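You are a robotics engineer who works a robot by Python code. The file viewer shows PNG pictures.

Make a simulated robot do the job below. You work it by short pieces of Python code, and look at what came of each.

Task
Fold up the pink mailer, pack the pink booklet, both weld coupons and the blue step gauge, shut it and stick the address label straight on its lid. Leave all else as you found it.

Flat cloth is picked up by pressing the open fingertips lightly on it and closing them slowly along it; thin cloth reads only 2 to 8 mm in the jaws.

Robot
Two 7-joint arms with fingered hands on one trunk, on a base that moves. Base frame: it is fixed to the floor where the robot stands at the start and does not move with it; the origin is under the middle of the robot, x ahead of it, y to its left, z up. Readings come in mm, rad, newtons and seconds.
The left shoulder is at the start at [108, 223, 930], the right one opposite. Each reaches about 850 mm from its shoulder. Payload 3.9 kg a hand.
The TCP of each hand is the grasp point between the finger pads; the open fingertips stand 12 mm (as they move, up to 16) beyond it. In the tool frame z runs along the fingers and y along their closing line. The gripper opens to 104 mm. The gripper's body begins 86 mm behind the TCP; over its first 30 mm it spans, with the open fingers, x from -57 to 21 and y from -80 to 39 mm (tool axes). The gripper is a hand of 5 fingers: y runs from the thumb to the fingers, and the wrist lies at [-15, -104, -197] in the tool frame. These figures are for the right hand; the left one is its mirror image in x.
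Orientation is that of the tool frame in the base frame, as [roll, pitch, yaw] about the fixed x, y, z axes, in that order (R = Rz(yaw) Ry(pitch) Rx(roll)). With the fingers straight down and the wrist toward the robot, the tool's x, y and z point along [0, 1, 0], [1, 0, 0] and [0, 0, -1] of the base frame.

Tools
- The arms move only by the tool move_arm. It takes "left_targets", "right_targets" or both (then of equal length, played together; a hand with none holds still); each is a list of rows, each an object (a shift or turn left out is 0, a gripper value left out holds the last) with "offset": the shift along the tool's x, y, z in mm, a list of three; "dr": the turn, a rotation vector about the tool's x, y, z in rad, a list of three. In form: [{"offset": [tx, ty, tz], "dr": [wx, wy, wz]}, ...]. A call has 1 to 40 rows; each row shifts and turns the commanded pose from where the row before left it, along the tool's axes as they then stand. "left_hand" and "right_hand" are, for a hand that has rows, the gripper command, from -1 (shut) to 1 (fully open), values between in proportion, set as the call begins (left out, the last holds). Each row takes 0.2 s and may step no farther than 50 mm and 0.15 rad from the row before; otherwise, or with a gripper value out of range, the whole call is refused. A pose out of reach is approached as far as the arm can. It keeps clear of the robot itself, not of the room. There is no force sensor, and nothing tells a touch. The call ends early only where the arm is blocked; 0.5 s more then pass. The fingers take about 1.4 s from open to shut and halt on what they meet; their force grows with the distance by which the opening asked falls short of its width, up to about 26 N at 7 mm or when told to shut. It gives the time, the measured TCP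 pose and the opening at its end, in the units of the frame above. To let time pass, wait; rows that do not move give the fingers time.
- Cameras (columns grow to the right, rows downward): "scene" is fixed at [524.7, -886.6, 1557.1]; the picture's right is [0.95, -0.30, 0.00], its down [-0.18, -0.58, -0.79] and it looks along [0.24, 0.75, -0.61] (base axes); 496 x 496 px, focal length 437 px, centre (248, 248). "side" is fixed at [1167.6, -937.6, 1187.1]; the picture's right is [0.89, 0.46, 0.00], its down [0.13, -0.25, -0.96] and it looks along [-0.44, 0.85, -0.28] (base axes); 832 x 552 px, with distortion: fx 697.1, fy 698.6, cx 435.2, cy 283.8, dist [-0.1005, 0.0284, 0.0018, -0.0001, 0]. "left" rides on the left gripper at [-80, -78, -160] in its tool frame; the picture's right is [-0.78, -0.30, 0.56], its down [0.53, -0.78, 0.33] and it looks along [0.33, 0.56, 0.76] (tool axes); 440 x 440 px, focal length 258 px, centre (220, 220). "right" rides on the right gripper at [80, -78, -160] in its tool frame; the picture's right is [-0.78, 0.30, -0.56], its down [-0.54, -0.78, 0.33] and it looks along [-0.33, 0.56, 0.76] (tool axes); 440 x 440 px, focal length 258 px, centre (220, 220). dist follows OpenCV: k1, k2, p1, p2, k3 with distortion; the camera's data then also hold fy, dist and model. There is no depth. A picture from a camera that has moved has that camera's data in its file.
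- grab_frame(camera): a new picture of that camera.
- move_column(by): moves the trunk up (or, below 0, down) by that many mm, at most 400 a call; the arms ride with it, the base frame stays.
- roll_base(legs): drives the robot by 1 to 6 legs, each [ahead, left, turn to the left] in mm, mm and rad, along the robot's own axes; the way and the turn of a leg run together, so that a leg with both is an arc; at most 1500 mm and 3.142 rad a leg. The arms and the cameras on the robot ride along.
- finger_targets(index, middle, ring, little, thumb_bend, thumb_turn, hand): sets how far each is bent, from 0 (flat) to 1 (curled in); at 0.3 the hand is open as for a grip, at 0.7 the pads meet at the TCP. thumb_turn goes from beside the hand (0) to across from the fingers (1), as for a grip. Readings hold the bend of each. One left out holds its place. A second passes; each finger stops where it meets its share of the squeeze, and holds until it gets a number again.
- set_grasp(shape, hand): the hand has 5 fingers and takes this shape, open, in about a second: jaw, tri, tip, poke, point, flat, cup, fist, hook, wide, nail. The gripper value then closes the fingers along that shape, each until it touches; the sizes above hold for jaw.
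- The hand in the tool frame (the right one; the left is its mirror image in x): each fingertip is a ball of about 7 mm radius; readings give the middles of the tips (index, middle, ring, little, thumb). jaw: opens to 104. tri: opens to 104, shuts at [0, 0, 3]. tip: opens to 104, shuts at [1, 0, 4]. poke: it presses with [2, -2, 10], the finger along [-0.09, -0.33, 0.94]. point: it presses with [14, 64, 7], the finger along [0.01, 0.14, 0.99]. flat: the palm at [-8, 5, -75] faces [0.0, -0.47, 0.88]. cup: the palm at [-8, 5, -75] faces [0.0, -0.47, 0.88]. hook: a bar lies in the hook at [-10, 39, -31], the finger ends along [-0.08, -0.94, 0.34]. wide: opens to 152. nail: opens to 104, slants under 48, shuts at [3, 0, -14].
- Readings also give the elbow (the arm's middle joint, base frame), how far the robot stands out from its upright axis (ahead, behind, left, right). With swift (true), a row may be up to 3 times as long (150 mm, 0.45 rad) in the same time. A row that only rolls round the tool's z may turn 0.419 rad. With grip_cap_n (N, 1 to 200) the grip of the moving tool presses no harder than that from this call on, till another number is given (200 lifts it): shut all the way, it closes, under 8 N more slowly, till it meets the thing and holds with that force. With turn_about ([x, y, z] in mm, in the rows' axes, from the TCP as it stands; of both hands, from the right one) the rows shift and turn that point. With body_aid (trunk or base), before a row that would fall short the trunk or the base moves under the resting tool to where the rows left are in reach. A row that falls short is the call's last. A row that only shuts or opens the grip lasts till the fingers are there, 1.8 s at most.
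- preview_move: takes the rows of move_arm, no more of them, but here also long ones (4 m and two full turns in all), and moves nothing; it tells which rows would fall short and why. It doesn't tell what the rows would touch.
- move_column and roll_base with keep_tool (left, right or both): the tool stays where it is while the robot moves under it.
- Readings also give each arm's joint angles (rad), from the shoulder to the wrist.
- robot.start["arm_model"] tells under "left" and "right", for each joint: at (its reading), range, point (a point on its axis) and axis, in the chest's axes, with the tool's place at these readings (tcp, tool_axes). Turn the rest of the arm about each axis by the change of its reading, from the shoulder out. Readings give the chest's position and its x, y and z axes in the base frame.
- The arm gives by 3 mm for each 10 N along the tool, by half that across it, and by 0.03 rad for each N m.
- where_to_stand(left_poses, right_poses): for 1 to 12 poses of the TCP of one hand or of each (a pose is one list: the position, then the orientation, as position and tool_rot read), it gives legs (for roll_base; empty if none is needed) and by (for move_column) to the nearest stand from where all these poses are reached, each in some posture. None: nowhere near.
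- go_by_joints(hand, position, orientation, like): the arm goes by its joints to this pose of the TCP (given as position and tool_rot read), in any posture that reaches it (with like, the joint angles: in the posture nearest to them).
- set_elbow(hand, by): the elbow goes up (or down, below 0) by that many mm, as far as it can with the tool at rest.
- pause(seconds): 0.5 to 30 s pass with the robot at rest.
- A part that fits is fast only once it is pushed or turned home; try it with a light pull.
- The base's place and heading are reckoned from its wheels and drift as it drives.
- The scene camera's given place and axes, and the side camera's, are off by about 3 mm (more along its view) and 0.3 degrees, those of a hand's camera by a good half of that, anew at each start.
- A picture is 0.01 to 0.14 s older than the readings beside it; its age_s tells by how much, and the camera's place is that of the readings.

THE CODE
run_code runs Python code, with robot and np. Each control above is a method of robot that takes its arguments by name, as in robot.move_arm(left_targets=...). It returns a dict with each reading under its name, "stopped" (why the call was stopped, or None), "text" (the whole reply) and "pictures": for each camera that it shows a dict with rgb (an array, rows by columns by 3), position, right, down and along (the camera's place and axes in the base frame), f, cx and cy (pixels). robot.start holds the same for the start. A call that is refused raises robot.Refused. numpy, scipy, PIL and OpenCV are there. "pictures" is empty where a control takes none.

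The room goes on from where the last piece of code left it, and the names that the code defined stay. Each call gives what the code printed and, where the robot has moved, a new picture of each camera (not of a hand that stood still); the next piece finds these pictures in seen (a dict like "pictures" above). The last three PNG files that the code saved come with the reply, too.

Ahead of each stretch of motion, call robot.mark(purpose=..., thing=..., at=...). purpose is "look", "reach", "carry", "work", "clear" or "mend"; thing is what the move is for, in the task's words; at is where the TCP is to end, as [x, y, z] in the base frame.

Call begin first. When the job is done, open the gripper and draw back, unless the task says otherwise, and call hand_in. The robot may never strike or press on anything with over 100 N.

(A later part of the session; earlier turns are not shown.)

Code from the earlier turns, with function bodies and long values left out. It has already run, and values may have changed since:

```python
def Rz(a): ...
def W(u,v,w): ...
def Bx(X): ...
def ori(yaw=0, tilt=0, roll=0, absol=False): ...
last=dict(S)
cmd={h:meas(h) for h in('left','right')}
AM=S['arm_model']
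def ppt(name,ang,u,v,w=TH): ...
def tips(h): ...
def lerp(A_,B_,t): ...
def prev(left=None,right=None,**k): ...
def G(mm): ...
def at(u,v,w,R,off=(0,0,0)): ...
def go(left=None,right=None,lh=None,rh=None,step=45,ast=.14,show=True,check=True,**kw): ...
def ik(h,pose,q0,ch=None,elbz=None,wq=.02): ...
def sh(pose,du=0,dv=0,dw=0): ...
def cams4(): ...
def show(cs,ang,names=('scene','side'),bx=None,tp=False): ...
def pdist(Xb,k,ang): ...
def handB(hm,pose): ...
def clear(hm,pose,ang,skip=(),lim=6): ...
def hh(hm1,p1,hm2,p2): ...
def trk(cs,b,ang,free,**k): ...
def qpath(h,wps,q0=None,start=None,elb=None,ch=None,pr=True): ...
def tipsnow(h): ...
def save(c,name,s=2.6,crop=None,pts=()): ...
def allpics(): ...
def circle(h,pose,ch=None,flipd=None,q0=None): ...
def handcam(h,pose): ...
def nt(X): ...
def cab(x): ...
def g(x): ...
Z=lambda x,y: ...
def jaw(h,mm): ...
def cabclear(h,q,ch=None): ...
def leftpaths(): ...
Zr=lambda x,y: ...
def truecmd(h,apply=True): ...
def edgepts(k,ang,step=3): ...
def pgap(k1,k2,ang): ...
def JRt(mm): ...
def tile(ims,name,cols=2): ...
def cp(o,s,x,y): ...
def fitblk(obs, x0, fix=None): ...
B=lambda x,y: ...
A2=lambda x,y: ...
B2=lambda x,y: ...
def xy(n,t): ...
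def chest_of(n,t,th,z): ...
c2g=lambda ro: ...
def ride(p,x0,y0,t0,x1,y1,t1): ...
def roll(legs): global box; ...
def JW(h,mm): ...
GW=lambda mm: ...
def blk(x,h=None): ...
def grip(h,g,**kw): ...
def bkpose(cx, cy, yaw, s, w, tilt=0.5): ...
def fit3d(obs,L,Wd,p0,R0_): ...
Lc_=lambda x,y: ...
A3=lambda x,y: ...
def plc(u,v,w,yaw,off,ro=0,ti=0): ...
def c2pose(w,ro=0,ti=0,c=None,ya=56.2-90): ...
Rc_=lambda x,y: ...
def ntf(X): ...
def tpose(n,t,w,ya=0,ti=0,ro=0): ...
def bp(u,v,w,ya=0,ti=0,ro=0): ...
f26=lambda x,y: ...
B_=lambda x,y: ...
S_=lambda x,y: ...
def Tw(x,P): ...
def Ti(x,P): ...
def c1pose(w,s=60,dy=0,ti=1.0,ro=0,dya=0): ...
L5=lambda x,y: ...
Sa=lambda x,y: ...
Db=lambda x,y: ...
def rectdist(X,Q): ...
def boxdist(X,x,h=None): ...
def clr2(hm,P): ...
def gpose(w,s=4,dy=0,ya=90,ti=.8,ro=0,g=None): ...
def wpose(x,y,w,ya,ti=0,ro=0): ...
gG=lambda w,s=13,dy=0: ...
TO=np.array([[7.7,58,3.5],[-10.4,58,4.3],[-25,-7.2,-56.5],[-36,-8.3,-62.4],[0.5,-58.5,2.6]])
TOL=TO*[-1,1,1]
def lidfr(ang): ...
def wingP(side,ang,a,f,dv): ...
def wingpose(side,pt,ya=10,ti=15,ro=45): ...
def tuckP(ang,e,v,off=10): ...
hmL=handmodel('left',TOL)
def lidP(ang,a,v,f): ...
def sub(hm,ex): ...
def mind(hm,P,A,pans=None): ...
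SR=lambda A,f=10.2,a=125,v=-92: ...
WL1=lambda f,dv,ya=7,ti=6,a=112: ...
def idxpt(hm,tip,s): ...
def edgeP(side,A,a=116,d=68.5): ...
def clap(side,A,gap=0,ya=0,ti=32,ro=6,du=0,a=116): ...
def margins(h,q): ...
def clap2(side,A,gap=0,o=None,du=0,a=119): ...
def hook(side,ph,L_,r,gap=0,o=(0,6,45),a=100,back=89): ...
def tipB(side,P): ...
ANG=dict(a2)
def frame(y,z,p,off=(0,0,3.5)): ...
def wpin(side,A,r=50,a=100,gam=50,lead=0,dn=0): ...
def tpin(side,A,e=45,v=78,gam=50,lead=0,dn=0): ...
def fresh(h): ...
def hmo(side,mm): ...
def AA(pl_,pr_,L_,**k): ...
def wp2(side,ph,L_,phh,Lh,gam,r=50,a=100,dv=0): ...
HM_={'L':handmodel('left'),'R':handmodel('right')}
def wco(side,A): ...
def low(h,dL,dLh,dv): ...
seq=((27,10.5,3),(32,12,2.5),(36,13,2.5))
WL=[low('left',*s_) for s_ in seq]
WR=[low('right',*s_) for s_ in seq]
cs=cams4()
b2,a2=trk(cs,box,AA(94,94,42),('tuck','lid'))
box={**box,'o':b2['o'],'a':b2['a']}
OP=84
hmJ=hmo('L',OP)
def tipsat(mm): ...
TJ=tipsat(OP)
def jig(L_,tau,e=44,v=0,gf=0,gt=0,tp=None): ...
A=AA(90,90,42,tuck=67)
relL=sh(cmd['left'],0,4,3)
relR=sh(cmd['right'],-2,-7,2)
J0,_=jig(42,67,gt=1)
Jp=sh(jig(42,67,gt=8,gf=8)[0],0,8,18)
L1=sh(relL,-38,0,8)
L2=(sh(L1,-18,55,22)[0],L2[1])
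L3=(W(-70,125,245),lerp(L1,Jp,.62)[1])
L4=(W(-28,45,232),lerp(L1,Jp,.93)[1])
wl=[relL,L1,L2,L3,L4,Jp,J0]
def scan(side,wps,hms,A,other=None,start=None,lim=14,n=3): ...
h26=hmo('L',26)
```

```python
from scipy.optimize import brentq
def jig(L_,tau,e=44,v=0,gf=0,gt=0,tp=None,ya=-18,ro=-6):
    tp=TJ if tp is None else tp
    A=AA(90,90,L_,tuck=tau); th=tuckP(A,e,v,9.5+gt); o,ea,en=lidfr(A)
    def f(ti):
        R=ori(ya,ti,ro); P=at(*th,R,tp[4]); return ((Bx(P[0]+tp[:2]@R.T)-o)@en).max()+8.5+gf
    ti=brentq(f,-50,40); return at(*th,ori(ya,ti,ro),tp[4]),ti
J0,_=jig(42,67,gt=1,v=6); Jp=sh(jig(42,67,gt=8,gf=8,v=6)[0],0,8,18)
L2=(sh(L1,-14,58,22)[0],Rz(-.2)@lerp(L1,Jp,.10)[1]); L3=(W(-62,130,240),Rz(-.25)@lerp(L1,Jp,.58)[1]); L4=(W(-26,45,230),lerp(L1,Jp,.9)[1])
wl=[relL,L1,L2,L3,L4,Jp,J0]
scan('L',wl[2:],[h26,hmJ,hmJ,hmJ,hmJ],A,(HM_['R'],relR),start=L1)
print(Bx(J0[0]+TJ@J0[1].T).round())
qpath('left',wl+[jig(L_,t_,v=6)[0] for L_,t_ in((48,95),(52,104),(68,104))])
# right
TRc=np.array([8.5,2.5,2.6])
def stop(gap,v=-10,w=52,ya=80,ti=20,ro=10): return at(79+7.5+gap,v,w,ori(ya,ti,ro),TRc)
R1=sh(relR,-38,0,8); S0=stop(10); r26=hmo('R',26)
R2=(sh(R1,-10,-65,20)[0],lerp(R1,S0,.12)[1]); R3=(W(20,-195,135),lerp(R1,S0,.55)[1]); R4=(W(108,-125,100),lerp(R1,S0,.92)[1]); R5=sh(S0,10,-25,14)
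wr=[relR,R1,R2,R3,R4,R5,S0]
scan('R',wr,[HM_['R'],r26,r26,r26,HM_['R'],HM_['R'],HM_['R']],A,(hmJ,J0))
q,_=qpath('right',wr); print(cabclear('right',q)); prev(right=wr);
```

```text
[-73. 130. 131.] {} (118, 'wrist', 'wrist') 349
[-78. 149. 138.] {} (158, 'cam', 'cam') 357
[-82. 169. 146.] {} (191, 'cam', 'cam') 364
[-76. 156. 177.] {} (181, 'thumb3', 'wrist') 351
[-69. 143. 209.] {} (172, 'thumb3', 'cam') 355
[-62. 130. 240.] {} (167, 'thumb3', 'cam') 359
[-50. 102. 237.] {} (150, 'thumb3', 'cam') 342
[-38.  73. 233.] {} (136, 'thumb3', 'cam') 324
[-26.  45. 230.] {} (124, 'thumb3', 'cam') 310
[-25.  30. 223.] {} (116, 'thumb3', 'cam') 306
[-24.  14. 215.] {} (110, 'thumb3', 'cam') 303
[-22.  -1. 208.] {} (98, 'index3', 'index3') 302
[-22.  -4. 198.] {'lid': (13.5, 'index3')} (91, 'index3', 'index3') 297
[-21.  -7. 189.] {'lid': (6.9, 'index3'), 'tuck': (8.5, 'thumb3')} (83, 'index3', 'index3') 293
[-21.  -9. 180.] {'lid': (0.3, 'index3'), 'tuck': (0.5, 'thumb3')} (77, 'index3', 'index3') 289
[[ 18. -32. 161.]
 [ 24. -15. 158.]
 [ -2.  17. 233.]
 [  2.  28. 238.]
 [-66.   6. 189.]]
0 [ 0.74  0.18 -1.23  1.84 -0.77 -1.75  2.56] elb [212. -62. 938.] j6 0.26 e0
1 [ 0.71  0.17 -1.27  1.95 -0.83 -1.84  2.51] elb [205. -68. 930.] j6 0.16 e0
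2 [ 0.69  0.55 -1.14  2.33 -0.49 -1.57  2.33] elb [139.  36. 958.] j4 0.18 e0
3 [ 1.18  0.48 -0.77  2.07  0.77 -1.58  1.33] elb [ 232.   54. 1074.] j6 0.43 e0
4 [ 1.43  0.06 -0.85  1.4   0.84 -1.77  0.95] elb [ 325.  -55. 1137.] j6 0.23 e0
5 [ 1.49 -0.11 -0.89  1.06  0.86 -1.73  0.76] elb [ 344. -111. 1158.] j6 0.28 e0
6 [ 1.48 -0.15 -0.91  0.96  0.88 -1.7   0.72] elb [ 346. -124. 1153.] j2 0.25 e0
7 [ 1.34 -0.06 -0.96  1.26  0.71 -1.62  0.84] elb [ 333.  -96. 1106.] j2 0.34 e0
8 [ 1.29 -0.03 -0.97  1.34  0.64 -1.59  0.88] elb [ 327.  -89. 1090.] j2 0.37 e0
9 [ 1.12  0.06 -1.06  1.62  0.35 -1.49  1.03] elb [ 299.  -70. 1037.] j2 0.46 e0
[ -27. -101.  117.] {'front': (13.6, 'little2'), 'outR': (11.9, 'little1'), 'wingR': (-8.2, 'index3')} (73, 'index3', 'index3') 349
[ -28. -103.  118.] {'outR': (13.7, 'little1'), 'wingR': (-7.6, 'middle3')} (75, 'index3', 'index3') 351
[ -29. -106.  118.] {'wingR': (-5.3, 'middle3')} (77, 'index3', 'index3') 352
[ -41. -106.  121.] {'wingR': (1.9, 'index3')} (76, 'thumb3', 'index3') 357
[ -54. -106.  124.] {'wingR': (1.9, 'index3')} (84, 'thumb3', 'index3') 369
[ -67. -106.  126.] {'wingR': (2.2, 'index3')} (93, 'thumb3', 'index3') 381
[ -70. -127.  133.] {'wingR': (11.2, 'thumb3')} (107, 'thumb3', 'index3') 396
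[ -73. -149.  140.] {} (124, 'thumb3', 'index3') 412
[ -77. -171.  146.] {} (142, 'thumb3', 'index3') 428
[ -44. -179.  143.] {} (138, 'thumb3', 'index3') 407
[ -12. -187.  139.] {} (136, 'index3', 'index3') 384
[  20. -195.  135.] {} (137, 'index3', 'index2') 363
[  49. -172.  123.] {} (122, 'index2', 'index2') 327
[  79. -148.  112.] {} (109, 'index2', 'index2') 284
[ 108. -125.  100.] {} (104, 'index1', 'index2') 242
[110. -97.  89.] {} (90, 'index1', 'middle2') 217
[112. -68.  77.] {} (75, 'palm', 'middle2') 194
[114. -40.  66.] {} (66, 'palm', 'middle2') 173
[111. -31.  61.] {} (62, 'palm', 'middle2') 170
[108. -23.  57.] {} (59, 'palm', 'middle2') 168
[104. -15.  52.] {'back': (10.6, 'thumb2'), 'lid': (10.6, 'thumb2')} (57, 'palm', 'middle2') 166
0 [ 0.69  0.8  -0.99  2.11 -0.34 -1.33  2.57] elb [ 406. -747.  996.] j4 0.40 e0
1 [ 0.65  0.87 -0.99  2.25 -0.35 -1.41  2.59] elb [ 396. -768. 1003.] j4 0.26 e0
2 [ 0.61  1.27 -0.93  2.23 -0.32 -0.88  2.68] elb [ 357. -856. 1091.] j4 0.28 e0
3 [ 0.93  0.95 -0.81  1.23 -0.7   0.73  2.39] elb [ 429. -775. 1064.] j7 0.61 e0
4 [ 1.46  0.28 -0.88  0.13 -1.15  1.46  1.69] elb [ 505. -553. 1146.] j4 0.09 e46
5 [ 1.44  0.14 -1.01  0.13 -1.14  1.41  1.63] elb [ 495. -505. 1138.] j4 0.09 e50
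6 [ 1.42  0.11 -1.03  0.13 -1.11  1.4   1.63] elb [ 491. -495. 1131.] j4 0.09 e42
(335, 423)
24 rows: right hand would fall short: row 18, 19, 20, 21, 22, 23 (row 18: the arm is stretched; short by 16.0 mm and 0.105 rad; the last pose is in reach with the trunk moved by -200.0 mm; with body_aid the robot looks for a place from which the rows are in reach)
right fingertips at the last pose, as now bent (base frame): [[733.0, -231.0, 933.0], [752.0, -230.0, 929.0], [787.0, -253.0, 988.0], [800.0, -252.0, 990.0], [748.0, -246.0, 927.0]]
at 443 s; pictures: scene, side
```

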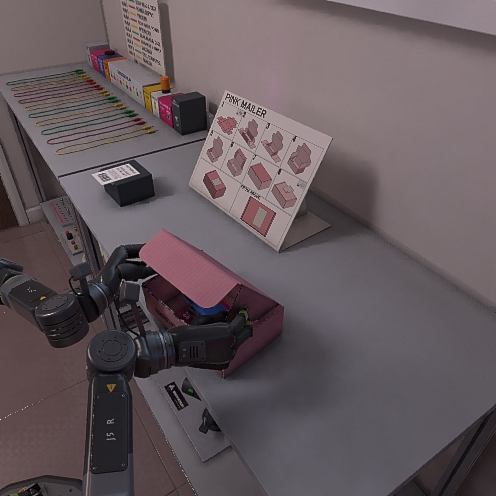

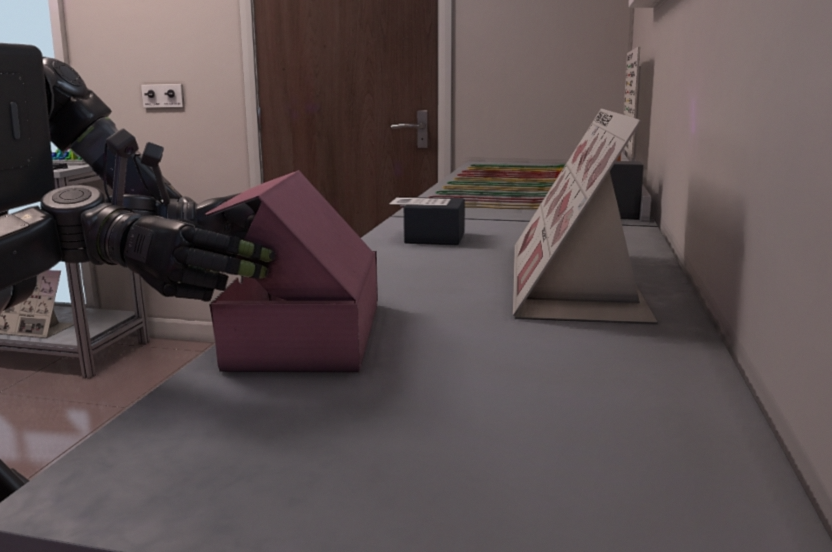

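```python
rO=hmo('R',104); TRo=np.array(TO)
print(TRo[:2])
res=[]
q0=np.array([1.0,.9,-.85,1.2,0.,0.3,1.6])
for nm,hm,tpp in(('open',rO,(TRo[0]+TRo[1])/2),('shut',HM_['R'],np.array([0,0,3.]))):
  tipm=np.array([str(n) in('index3','middle3') or (nm=='shut' and str(n) in('thumb3','thumb2')) for n in hm[2]])
  for ya in (20,35,50,65):
    for ti in (-15,0,15,30):
      for ro in (-15,0,15,30,45):
        for v in (-25,-45,-65):
          R=ori(ya,ti,ro); P=at(120,v,52,R,tpp); X=handB(hm,P)
          for it in range(3):
              d=(pdist(X[tipm],'back',A)-hm[1][tipm]); X=X-[d.min(),0,0]; P=sh(P,-d.min())
          c=X[tipm][d.argmin()]
          o=min((pdist(X[~tipm],k,A)-hm[1][~tipm]).min() for k in('back','lid','outR','wingR','tuck'))
          o=min(o,(X[:,2]-hm[1]).min()-10)
          if o<10: continue
          wr_=P[0]+R@np.array([-15,-104,-197.]); 
          q,e,el=ik('right',P,q0); lo,hi=np.array(AM['right']['range']).T; m=np.minimum(q-lo,hi-q).min()
          if e<1 and m>.3: res.append((round(c[1]),nm,ya,ti,ro,v,round(o),round(m,2),hh(hm,P,hmJ,J0)[0],str(hm[2][tipm][d.argmin()]),round(c[2]),q.round(1).tolist()))
res.sort(key=lambda r:-r[0])
for r in res[:45]: print(r)
```

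```text
[[  9.5  58.8   3.3]
 [-10.4  58.    4.3]]
(-22, 'shut', 20, -15, -15, -25, 12, np.float64(0.43), -38, 'thumb2', 77, [1.4, 0.0, -0.9, 0.7, 0.6, -1.3, -0.0])
(-42, 'shut', 20, -15, -15, -45, 12, np.float64(0.47), -35, 'thumb2', 77, [1.4, 0.1, -0.9, 0.7, 0.7, -1.3, -0.0])
(-43, 'shut', 35, 0, 15, -25, 10, np.float64(0.41), -18, 'thumb2', 82, [1.4, 0.2, -0.9, 0.4, -1.7, 1.2, 2.6])
(-62, 'shut', 20, -15, -15, -65, 12, np.float64(0.5), -28, 'thumb2', 77, [1.3, 0.1, -0.9, 0.7, 0.7, -1.3, -0.1])
(-63, 'shut', 35, 0, 15, -45, 10, np.float64(0.35), 0, 'thumb2', 82, [1.4, 0.2, -0.9, 0.4, -1.7, 1.2, 2.5])
at 443 s; pictures: none, as the robot has not moved
```

```python
TJ=np.array(TOL); hmJ=hmL
J0,ti=jig(42,67,gt=1,v=8); Jp=sh(jig(42,67,gt=6,gf=6,v=8)[0],0,6,16); print(ti,Bx(J0[0]+TJ@J0[1].T).round())
L3=(W(-62,130,240),Rz(-.25)@lerp(L1,Jp,.58)[1]); L4=(W(-20,45,230),lerp(L1,Jp,.9)[1])
scan('L',[L3,L4,Jp,J0],[hmJ]*4,A,(HM_['R'],relR),start=L2)
qpath('left',[relL,L1,L2,L3,L4,Jp,J0])
robot.mark(purpose='clear',thing='pink mailer',at=[float(x) for x in L2[0]])
go(left=[relL],right=[relR],step=4,show=False)
go(left=[relL,relL,L1],lh=G(26),step=14,show=False,grip_cap_n=200)
robot.mark(purpose='reach',thing='pink mailer',at=[float(x) for x in J0[0]])
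go(left=[L2],step=30,show=False)
go(left=[L3,L4,Jp],lh=1,step=32)
cs=cams4()
b2,a2=trk(cs,box,AA(90,90,41),('tuck','lid'))
show(cs,a2,('side','scene','left'),tp=True,bx=b2)
```

```text
-22.463146198618343 [[ 32. -37. 145.]
 [ 37. -19. 142.]
 [  9.  14. 222.]
 [ 14.  25. 226.]
 [-66.   8. 189.]]
[-76. 156. 177.] {} (175, 'thumb3', 'wrist') 347
[-69. 143. 209.] {} (168, 'thumb3', 'cam') 348
[-62. 130. 240.] {} (165, 'thumb3', 'cam') 351
[-48. 102. 237.] {} (149, 'thumb3', 'cam') 332
[-34.  73. 233.] {} (135, 'thumb3', 'cam') 312
[-20.  45. 230.] {} (124, 'thumb3', 'cam') 296
[-18.  28. 217.] {} (116, 'thumb3', 'cam') 290
[-17.  12. 205.] {} (109, 'index3', 'index3') 285
[-15.  -5. 192.] {} (89, 'index3', 'index3') 282
[-15.  -7. 185.] {'lid': (11.3, 'index3'), 'tuck': (14.0, 'thumb3')} (84, 'index3', 'index3') 278
[-15.  -9. 177.] {'lid': (5.8, 'index3'), 'tuck': (7.2, 'thumb3')} (79, 'index3', 'index3') 275
[-14. -11. 170.] {'lid': (0.3, 'index3'), 'tuck': (0.5, 'thumb3')} (75, 'index3', 'index3') 272
0 [ 0.74  0.18 -1.23  1.84 -0.77 -1.75  2.56] elb [212. -62. 938.] j6 0.26 e0
1 [ 0.71  0.17 -1.27  1.95 -0.83 -1.84  2.51] elb [205. -68. 930.] j6 0.16 e0
2 [ 0.69  0.55 -1.14  2.33 -0.49 -1.57  2.33] elb [139.  36. 958.] j4 0.18 e0
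3 [ 1.21  0.47 -0.76  2.02  0.84 -1.61  1.31] elb [ 238.   51. 1081.] j6 0.40 e0
4 [ 1.47  0.03 -0.85  1.24  0.91 -1.79  0.89] elb [ 331.  -66. 1151.] j6 0.22 e0
5 [ 1.53 -0.18 -0.89  0.83  0.91 -1.72  0.65] elb [ 348. -133. 1171.] j2 0.22 e0
6 [ 1.52 -0.22 -0.9   0.75  0.92 -1.68  0.62] elb [ 350. -144. 1167.] j2 0.18 e0
t 451.9 stopped: None
left box [-12.   -4.  191.5] err(box) [ 3.2  0.6 -1. ] rot 0.7 w 97.1 q [ 1.64 -0.11 -1.17  0.86  1.2  -1.61  0.75] elb [ 349. -106. 1200.]
right box [ -27.3 -106.6  121.3] err(box) [ 1.3 -0.9  3. ] rot 0.4 w 0.2 q [ 0.69  0.82 -0.99  2.14 -0.34 -1.35  2.58] elb [ 408. -750.  999.]
track n 272 med 0.43 pose [ 644.9 -269.5   27.7] tilt  {'tuck': (66.0, 0.4), 'lid': (42.6, 0.2)}
at 454 s; pictures: scene, left, side, a.png, b.png, c.png
```

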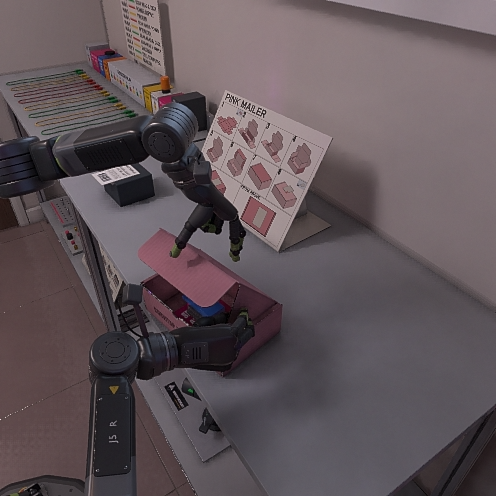

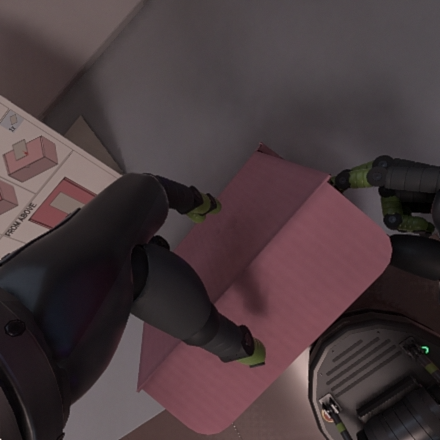

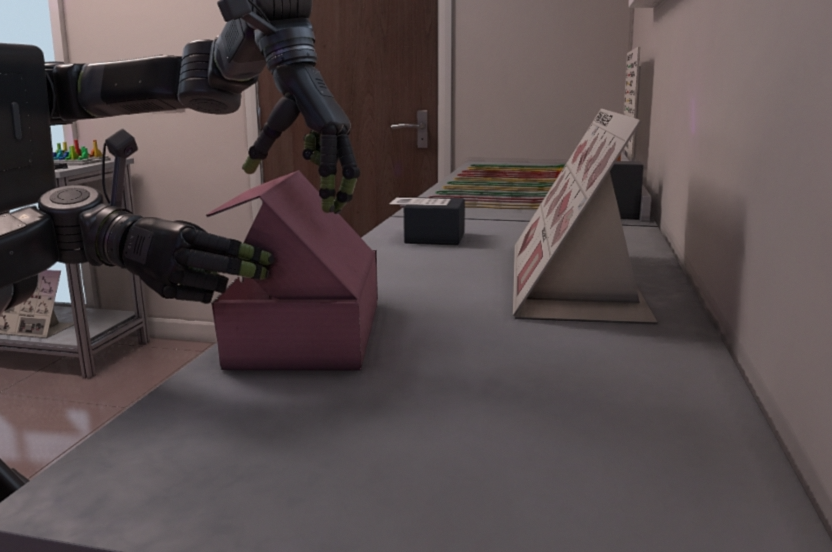

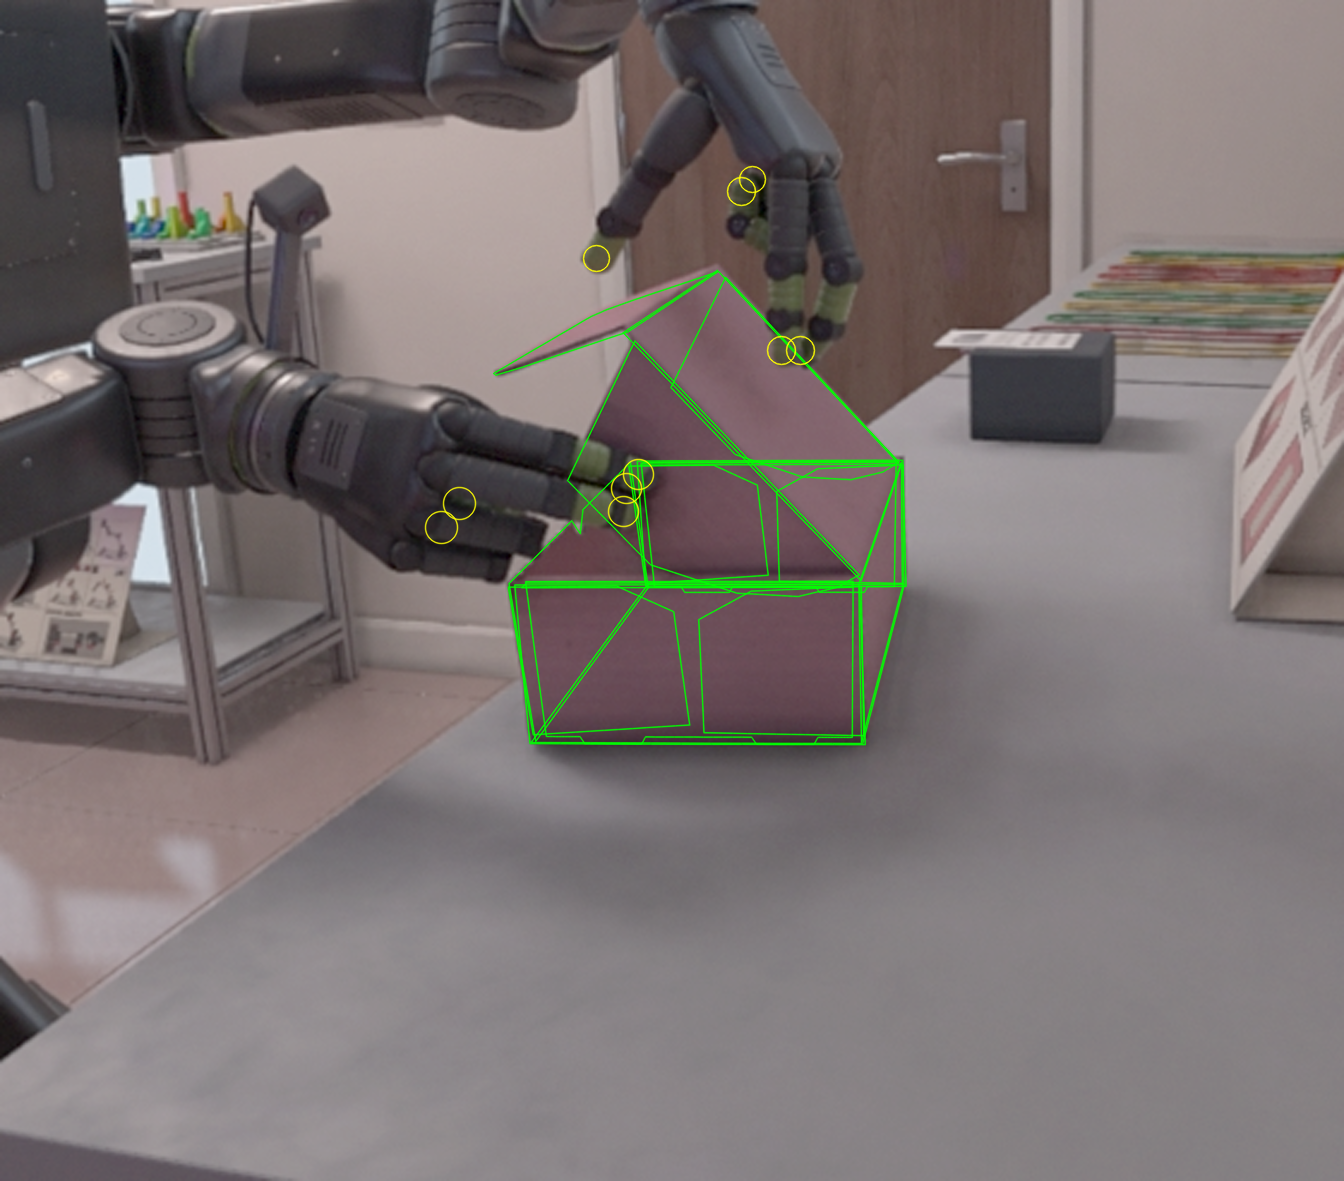

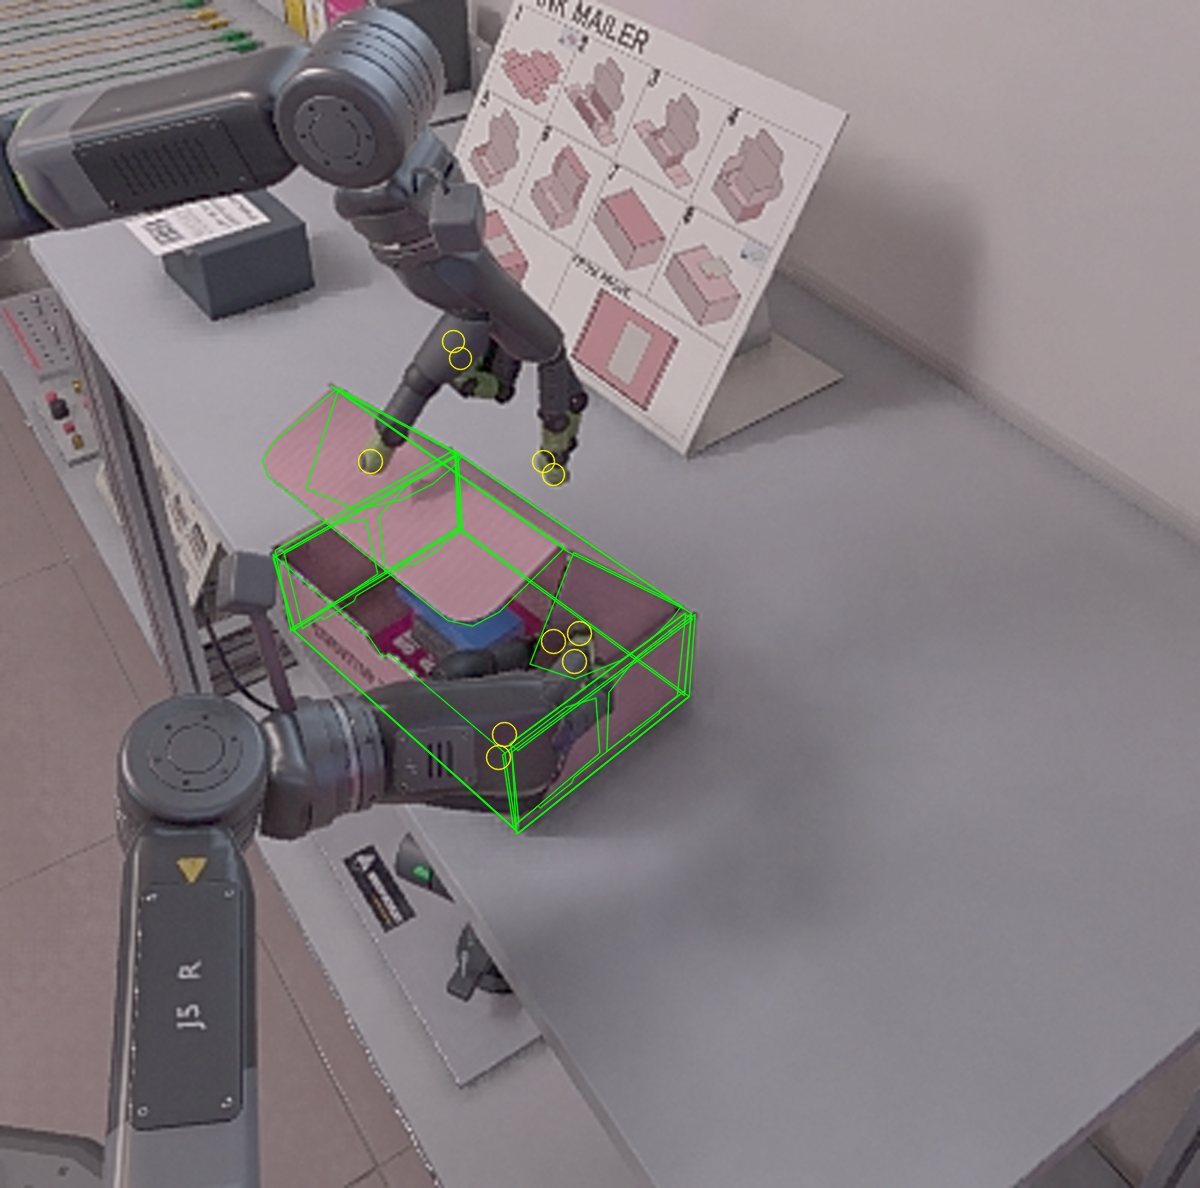

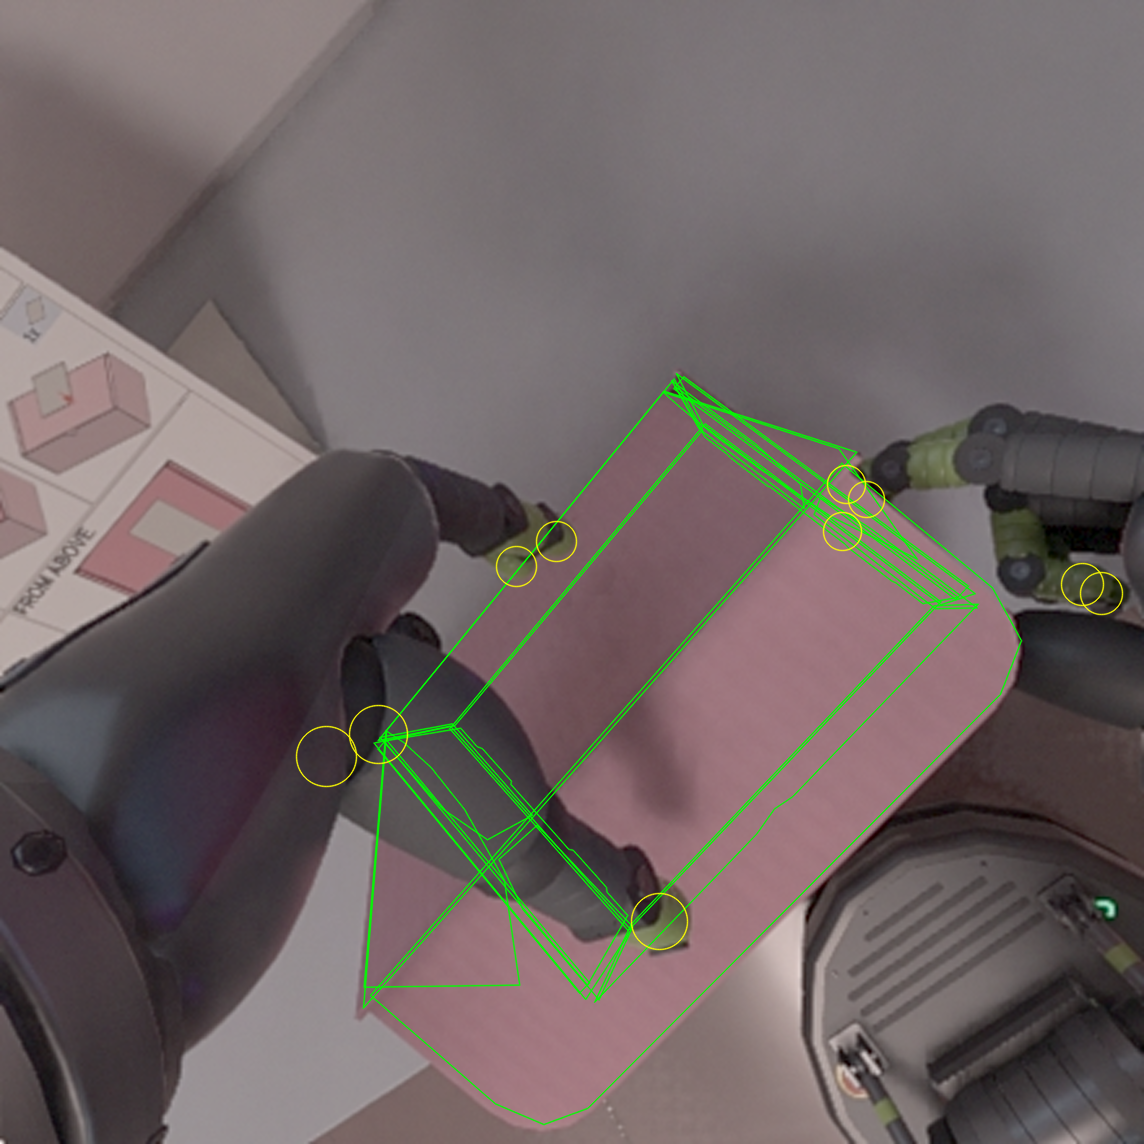

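```python
box={**box,'o':b2['o'],'a':b2['a']}; ANG.update(tuck=66,lid=42.6)
print(np.round(last['left_fingertips'],1).tolist(),last['left_bend'])
J0,ti=jig(42.6,66,gt=0,gf=-1,v=10); J0=sh(J0,-1.5,0,0)
R1=sh(cmd['right'],-38,-2,8); R2=(sh(R1,-25,-75,25)[0],Rz(.25)@R1[1])
scan('R',[R1,R2],[r26,r26],AA(90,90,42.6),(hmL,J0),n=2); q,_=qpath('right',[R1,R2]); print(cabclear('right',q))
robot.mark(purpose='reach',thing='pink mailer',at=[float(x) for x in J0[0]])
go(left=[J0],step=8,show=False)
robot.mark(purpose='clear',thing='pink mailer',at=[float(x) for x in R2[0]])
go(right=[cmd['right'],cmd['right'],R1,R2],rh=G(26),step=[14,14,14,30],grip_cap_n=200)
cs=cams4()
b2,a2=trk(cs,box,AA(90,90,42),('tuck','lid'))
show(cs,a2,('side','right','left'),tp=True,bx=b2); print(Bx(tips('left')).round(1),last['left_fingertips'])
```

```text
[[-9.2, 57.0, 2.7], [8.2, 58.9, 3.3], [25.2, -6.5, -54.9], [35.7, -7.9, -61.2], [0.3, -59.3, 2.0]] [0.31, 0.3, 0.95, 0.96, 0.34, 0.98]
[ -48. -112.  122.] {'wingR': (8.0, 'index3')} (85, 'thumb3', 'index3') 364
[ -67. -113.  126.] {'wingR': (9.3, 'index3')} (100, 'thumb3', 'index3') 382
[ -80. -150.  139.] {} (132, 'thumb3', 'index3') 414
[ -92. -188.  151.] {} (168, 'thumb3', 'thumb3') 449
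0 [ 0.65  0.88 -1.    2.26 -0.36 -1.41  2.6 ] elb [ 399. -770. 1005.] j4 0.25 e0
1 [ 0.61  1.38 -0.93  2.28 -0.23 -0.81  2.83] elb [ 348. -873. 1122.] j7 0.17 e0
(172, 132)
t 461.1 stopped: None
left box [-13.6  -7.7 166.5] err(box) [ 3.2  0.8 -1.4] rot 0.8 w 92.8 q [ 1.66 -0.1  -1.3   0.84  1.33 -1.54  0.75] elb [ 347. -105. 1200.]
right box [ -94.5 -189.   151.4] err(box) [-2.2 -1.3  0.1] rot 0.7 w 26.6 q [ 0.53  1.4  -0.84  2.28 -0.22 -0.78  2.82] elb [ 342. -874. 1124.]
track n 319 med 0.4 pose [ 644.4 -268.4   27.9] tilt  {'tuck': (69.6, 0.4), 'lid': (41.5, 0.2)}
[[ 32.3 -34.2 143.4]
 [ 38.9 -18.2 140.5]
 [  9.5  16.6 217.1]
 [ 13.9  26.9 222.4]
 [-64.7   9.9 188. ]] [[-9.2, 57.0, 2.7], [8.2, 58.9, 3.3], [25.2, -6.5, -54.9], [35.7, -7.9, -61.2], [-0.6, -58.1, 0.5]]
at 463 s; pictures: scene, right, left, side, a.png, b.png, c.png
```

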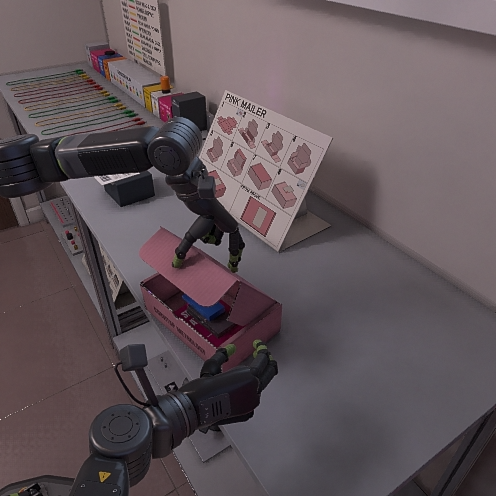

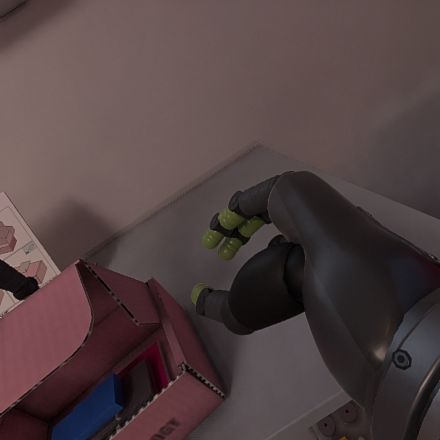

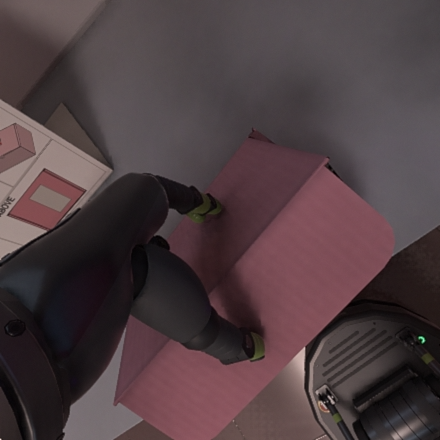

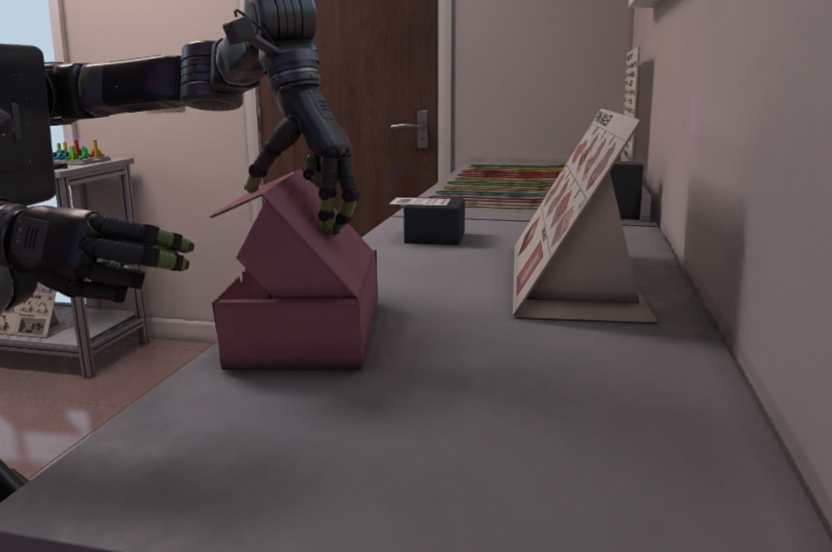

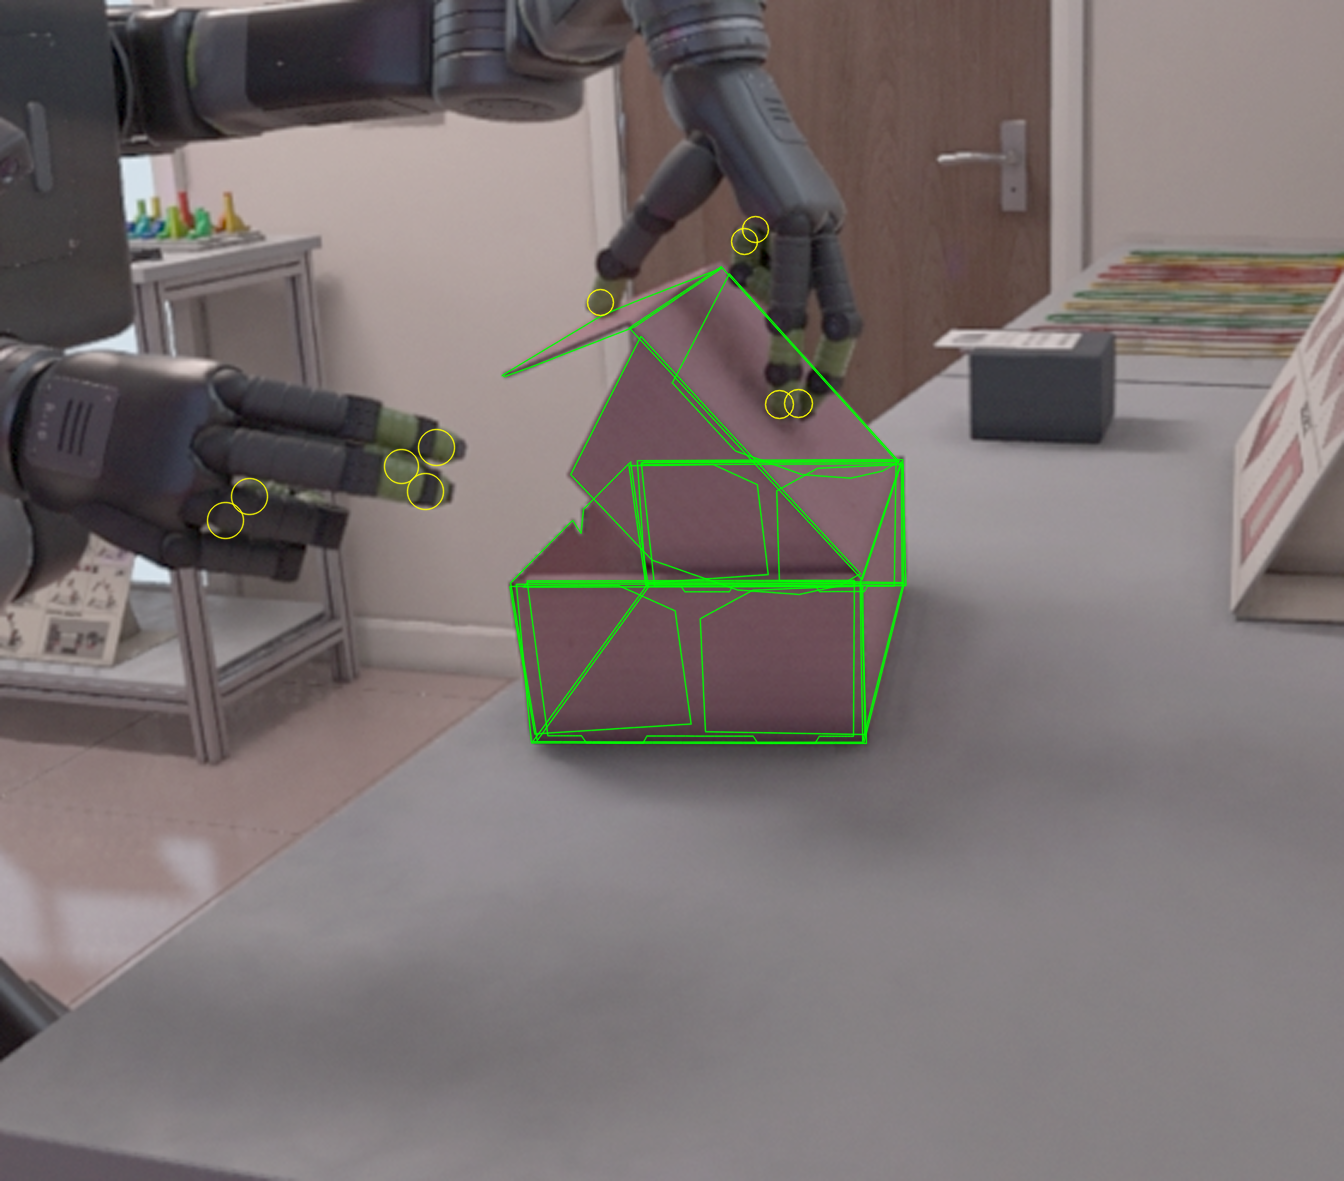

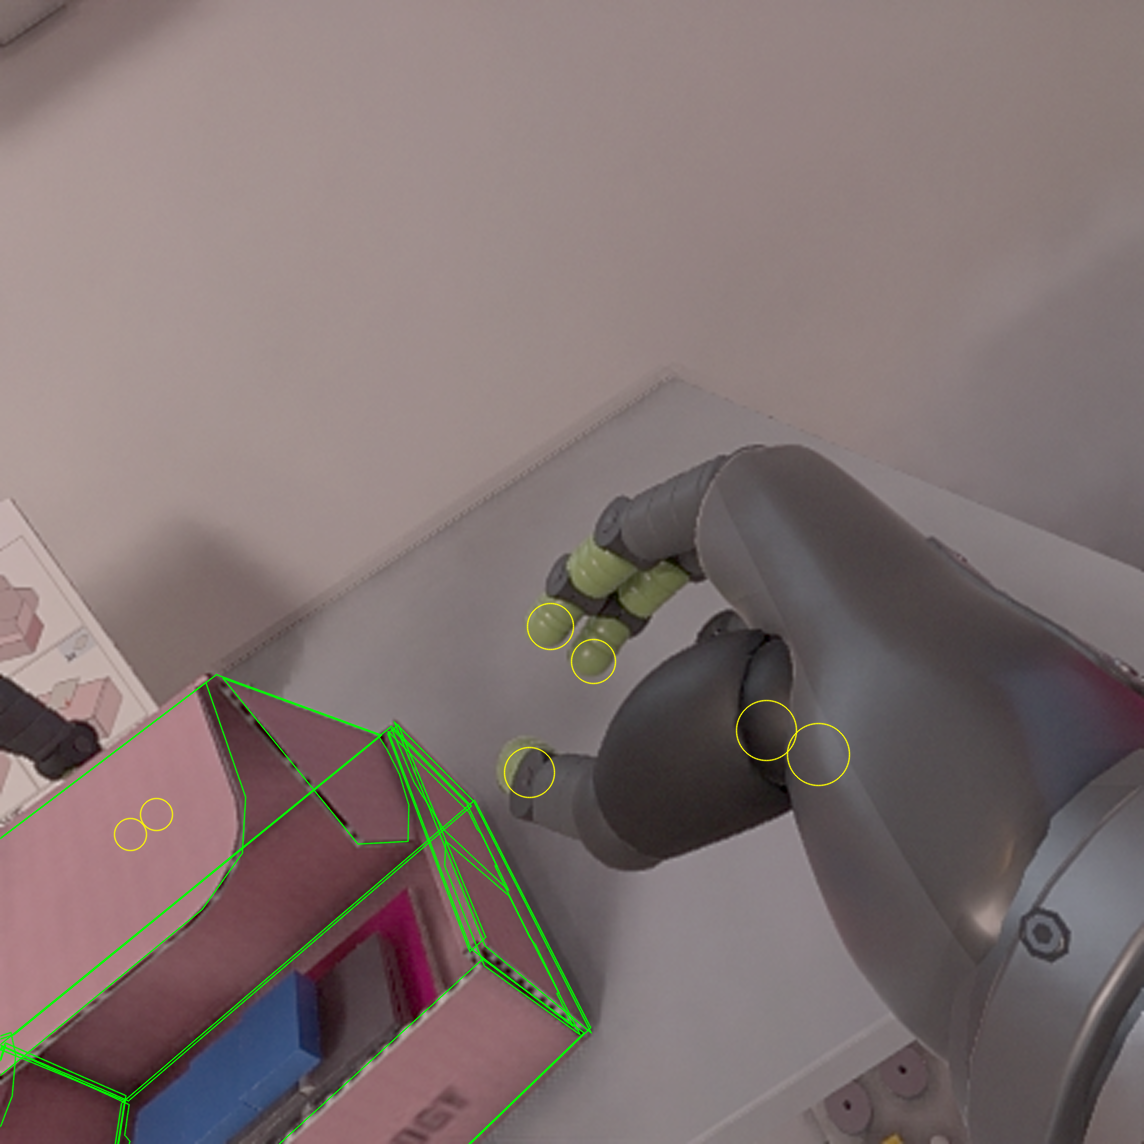

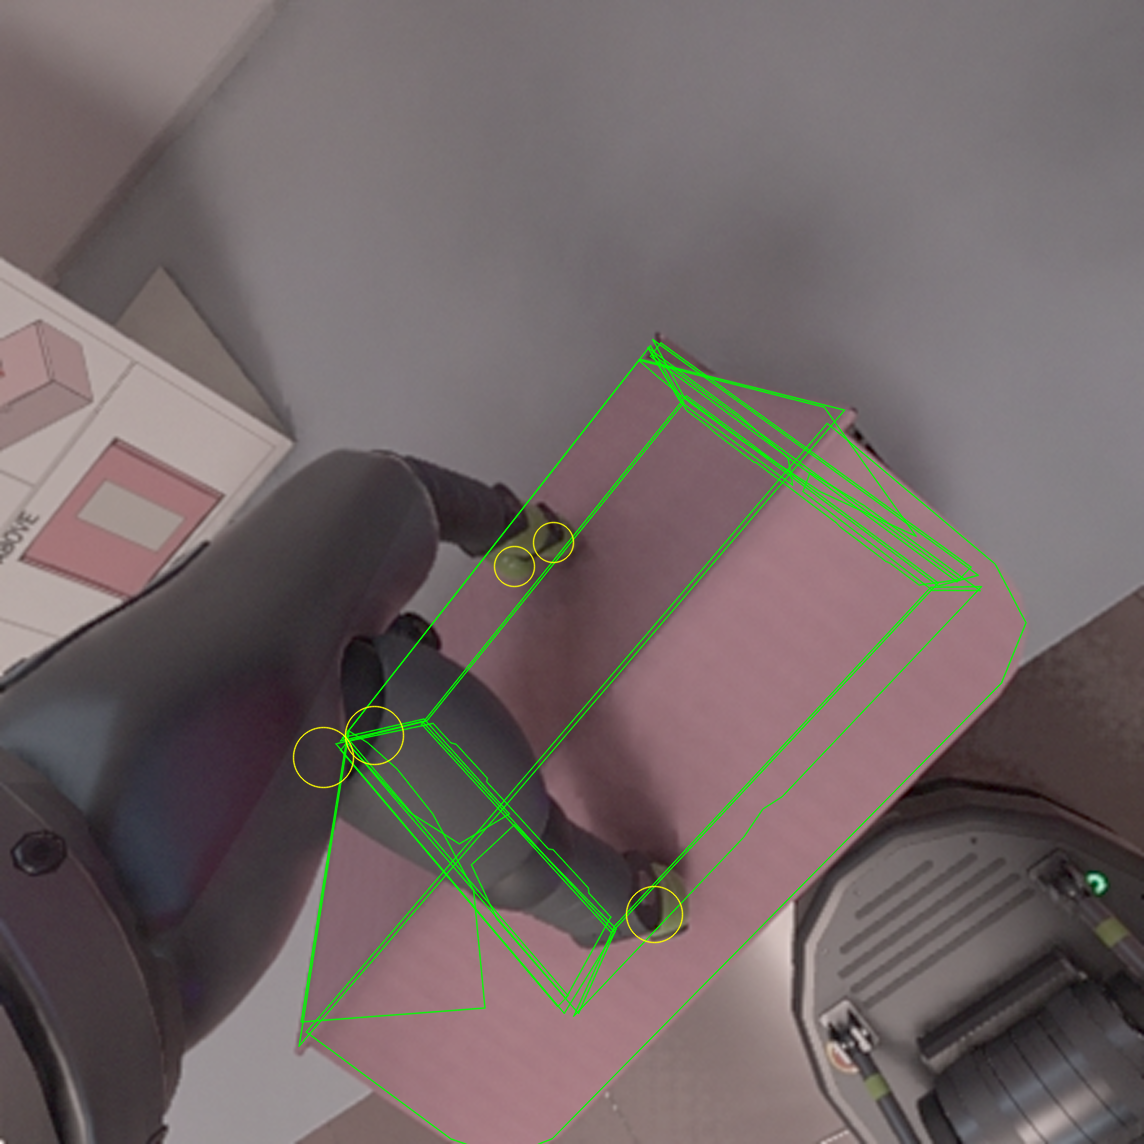

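```python
box={**box,'o':b2['o'],'a':b2['a']}
def J(L_,tau,op,**k): return sh(jig(L_,tau,tp=tipsat(op),v=10,gf=-.5,gt=-.5,**k)[0],-2,0,0)
st=((43,79,98),(44.5,88,92),(46,96,87))
for L_,tau,op in st:
    P=J(L_,tau,op); X=Bx(P[0]+tipsat(op)@P[1].T); o,ea,en=lidfr(AA(90,90,L_)); print(X[4].round(),X[0].round(),((X[0]-o)@ea).round(),clear(hmo('L',op),P,AA(90,90,L_,tuck=tau),lim=10))
robot.mark(purpose='work',thing='pink mailer',at=[float(x) for x in J(*st[-1])[0]])
for i,(L_,tau,op) in enumerate(st): go(left=[J(L_,tau,op)],lh=G(op),step=5,ast=.06,show=i==2)
cs=cams4()
b2,a2=trk(cs,box,AA(90,90,46,tuck=92),('tuck','lid'))
show(cs,a2,('side','right','left'),tp=True,bx=b2); print(Bx(tips('left')).round(1),last['left_fingertips'])
```

```text
[-68.  10. 176.] [ 29. -33. 143.] 82.0 {'lid': (-1.7, 'index3'), 'tuck': (0.0, 'thumb3')}
[-67.  10. 166.] [ 27. -31. 142.] 83.0 {'lid': (-1.7, 'index3'), 'tuck': (0.3, 'thumb3')}
[-66.  10. 157.] [ 25. -29. 141.] 83.0 {'lid': (-1.6, 'index3'), 'tuck': (0.6, 'thumb3')}
t 467.3 stopped: None
left box [-14.4  -6.  153.4] err(box) [ 3.3 -0.5 -0.6] rot 0.8 w 90.9 q [ 1.64  0.06 -1.44  1.23  1.2  -1.36  1.02] elb [ 334.  -53. 1200.]
right box [ -95.4 -189.7  152.3] err(box) [-2.5 -1.   1. ] rot 0.6 w 26.6 q [ 0.54  1.39 -0.87  2.27 -0.25 -0.78  2.84] elb [ 343. -870. 1130.]
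track n 281 med 0.4 pose [ 644.2 -267.9   27.9] tilt  {'tuck': (95.3, 0.5), 'lid': (47.1, 0.3)}
[[ 28.7 -30.6 141.7]
 [ 33.  -14.  139.8]
 [ -1.8  22.  210.5]
 [  1.7  33.3 215.2]
 [-62.1  10.4 157.2]] [[-9.4, 49.9, 4.8], [7.8, 49.1, 5.1], [24.8, -5.9, -59.6], [36.1, -6.9, -65.4], [1.1, -50.4, 4.2]]
at 467 s; pictures: scene, left, side, a.png, b.png, c.png
```

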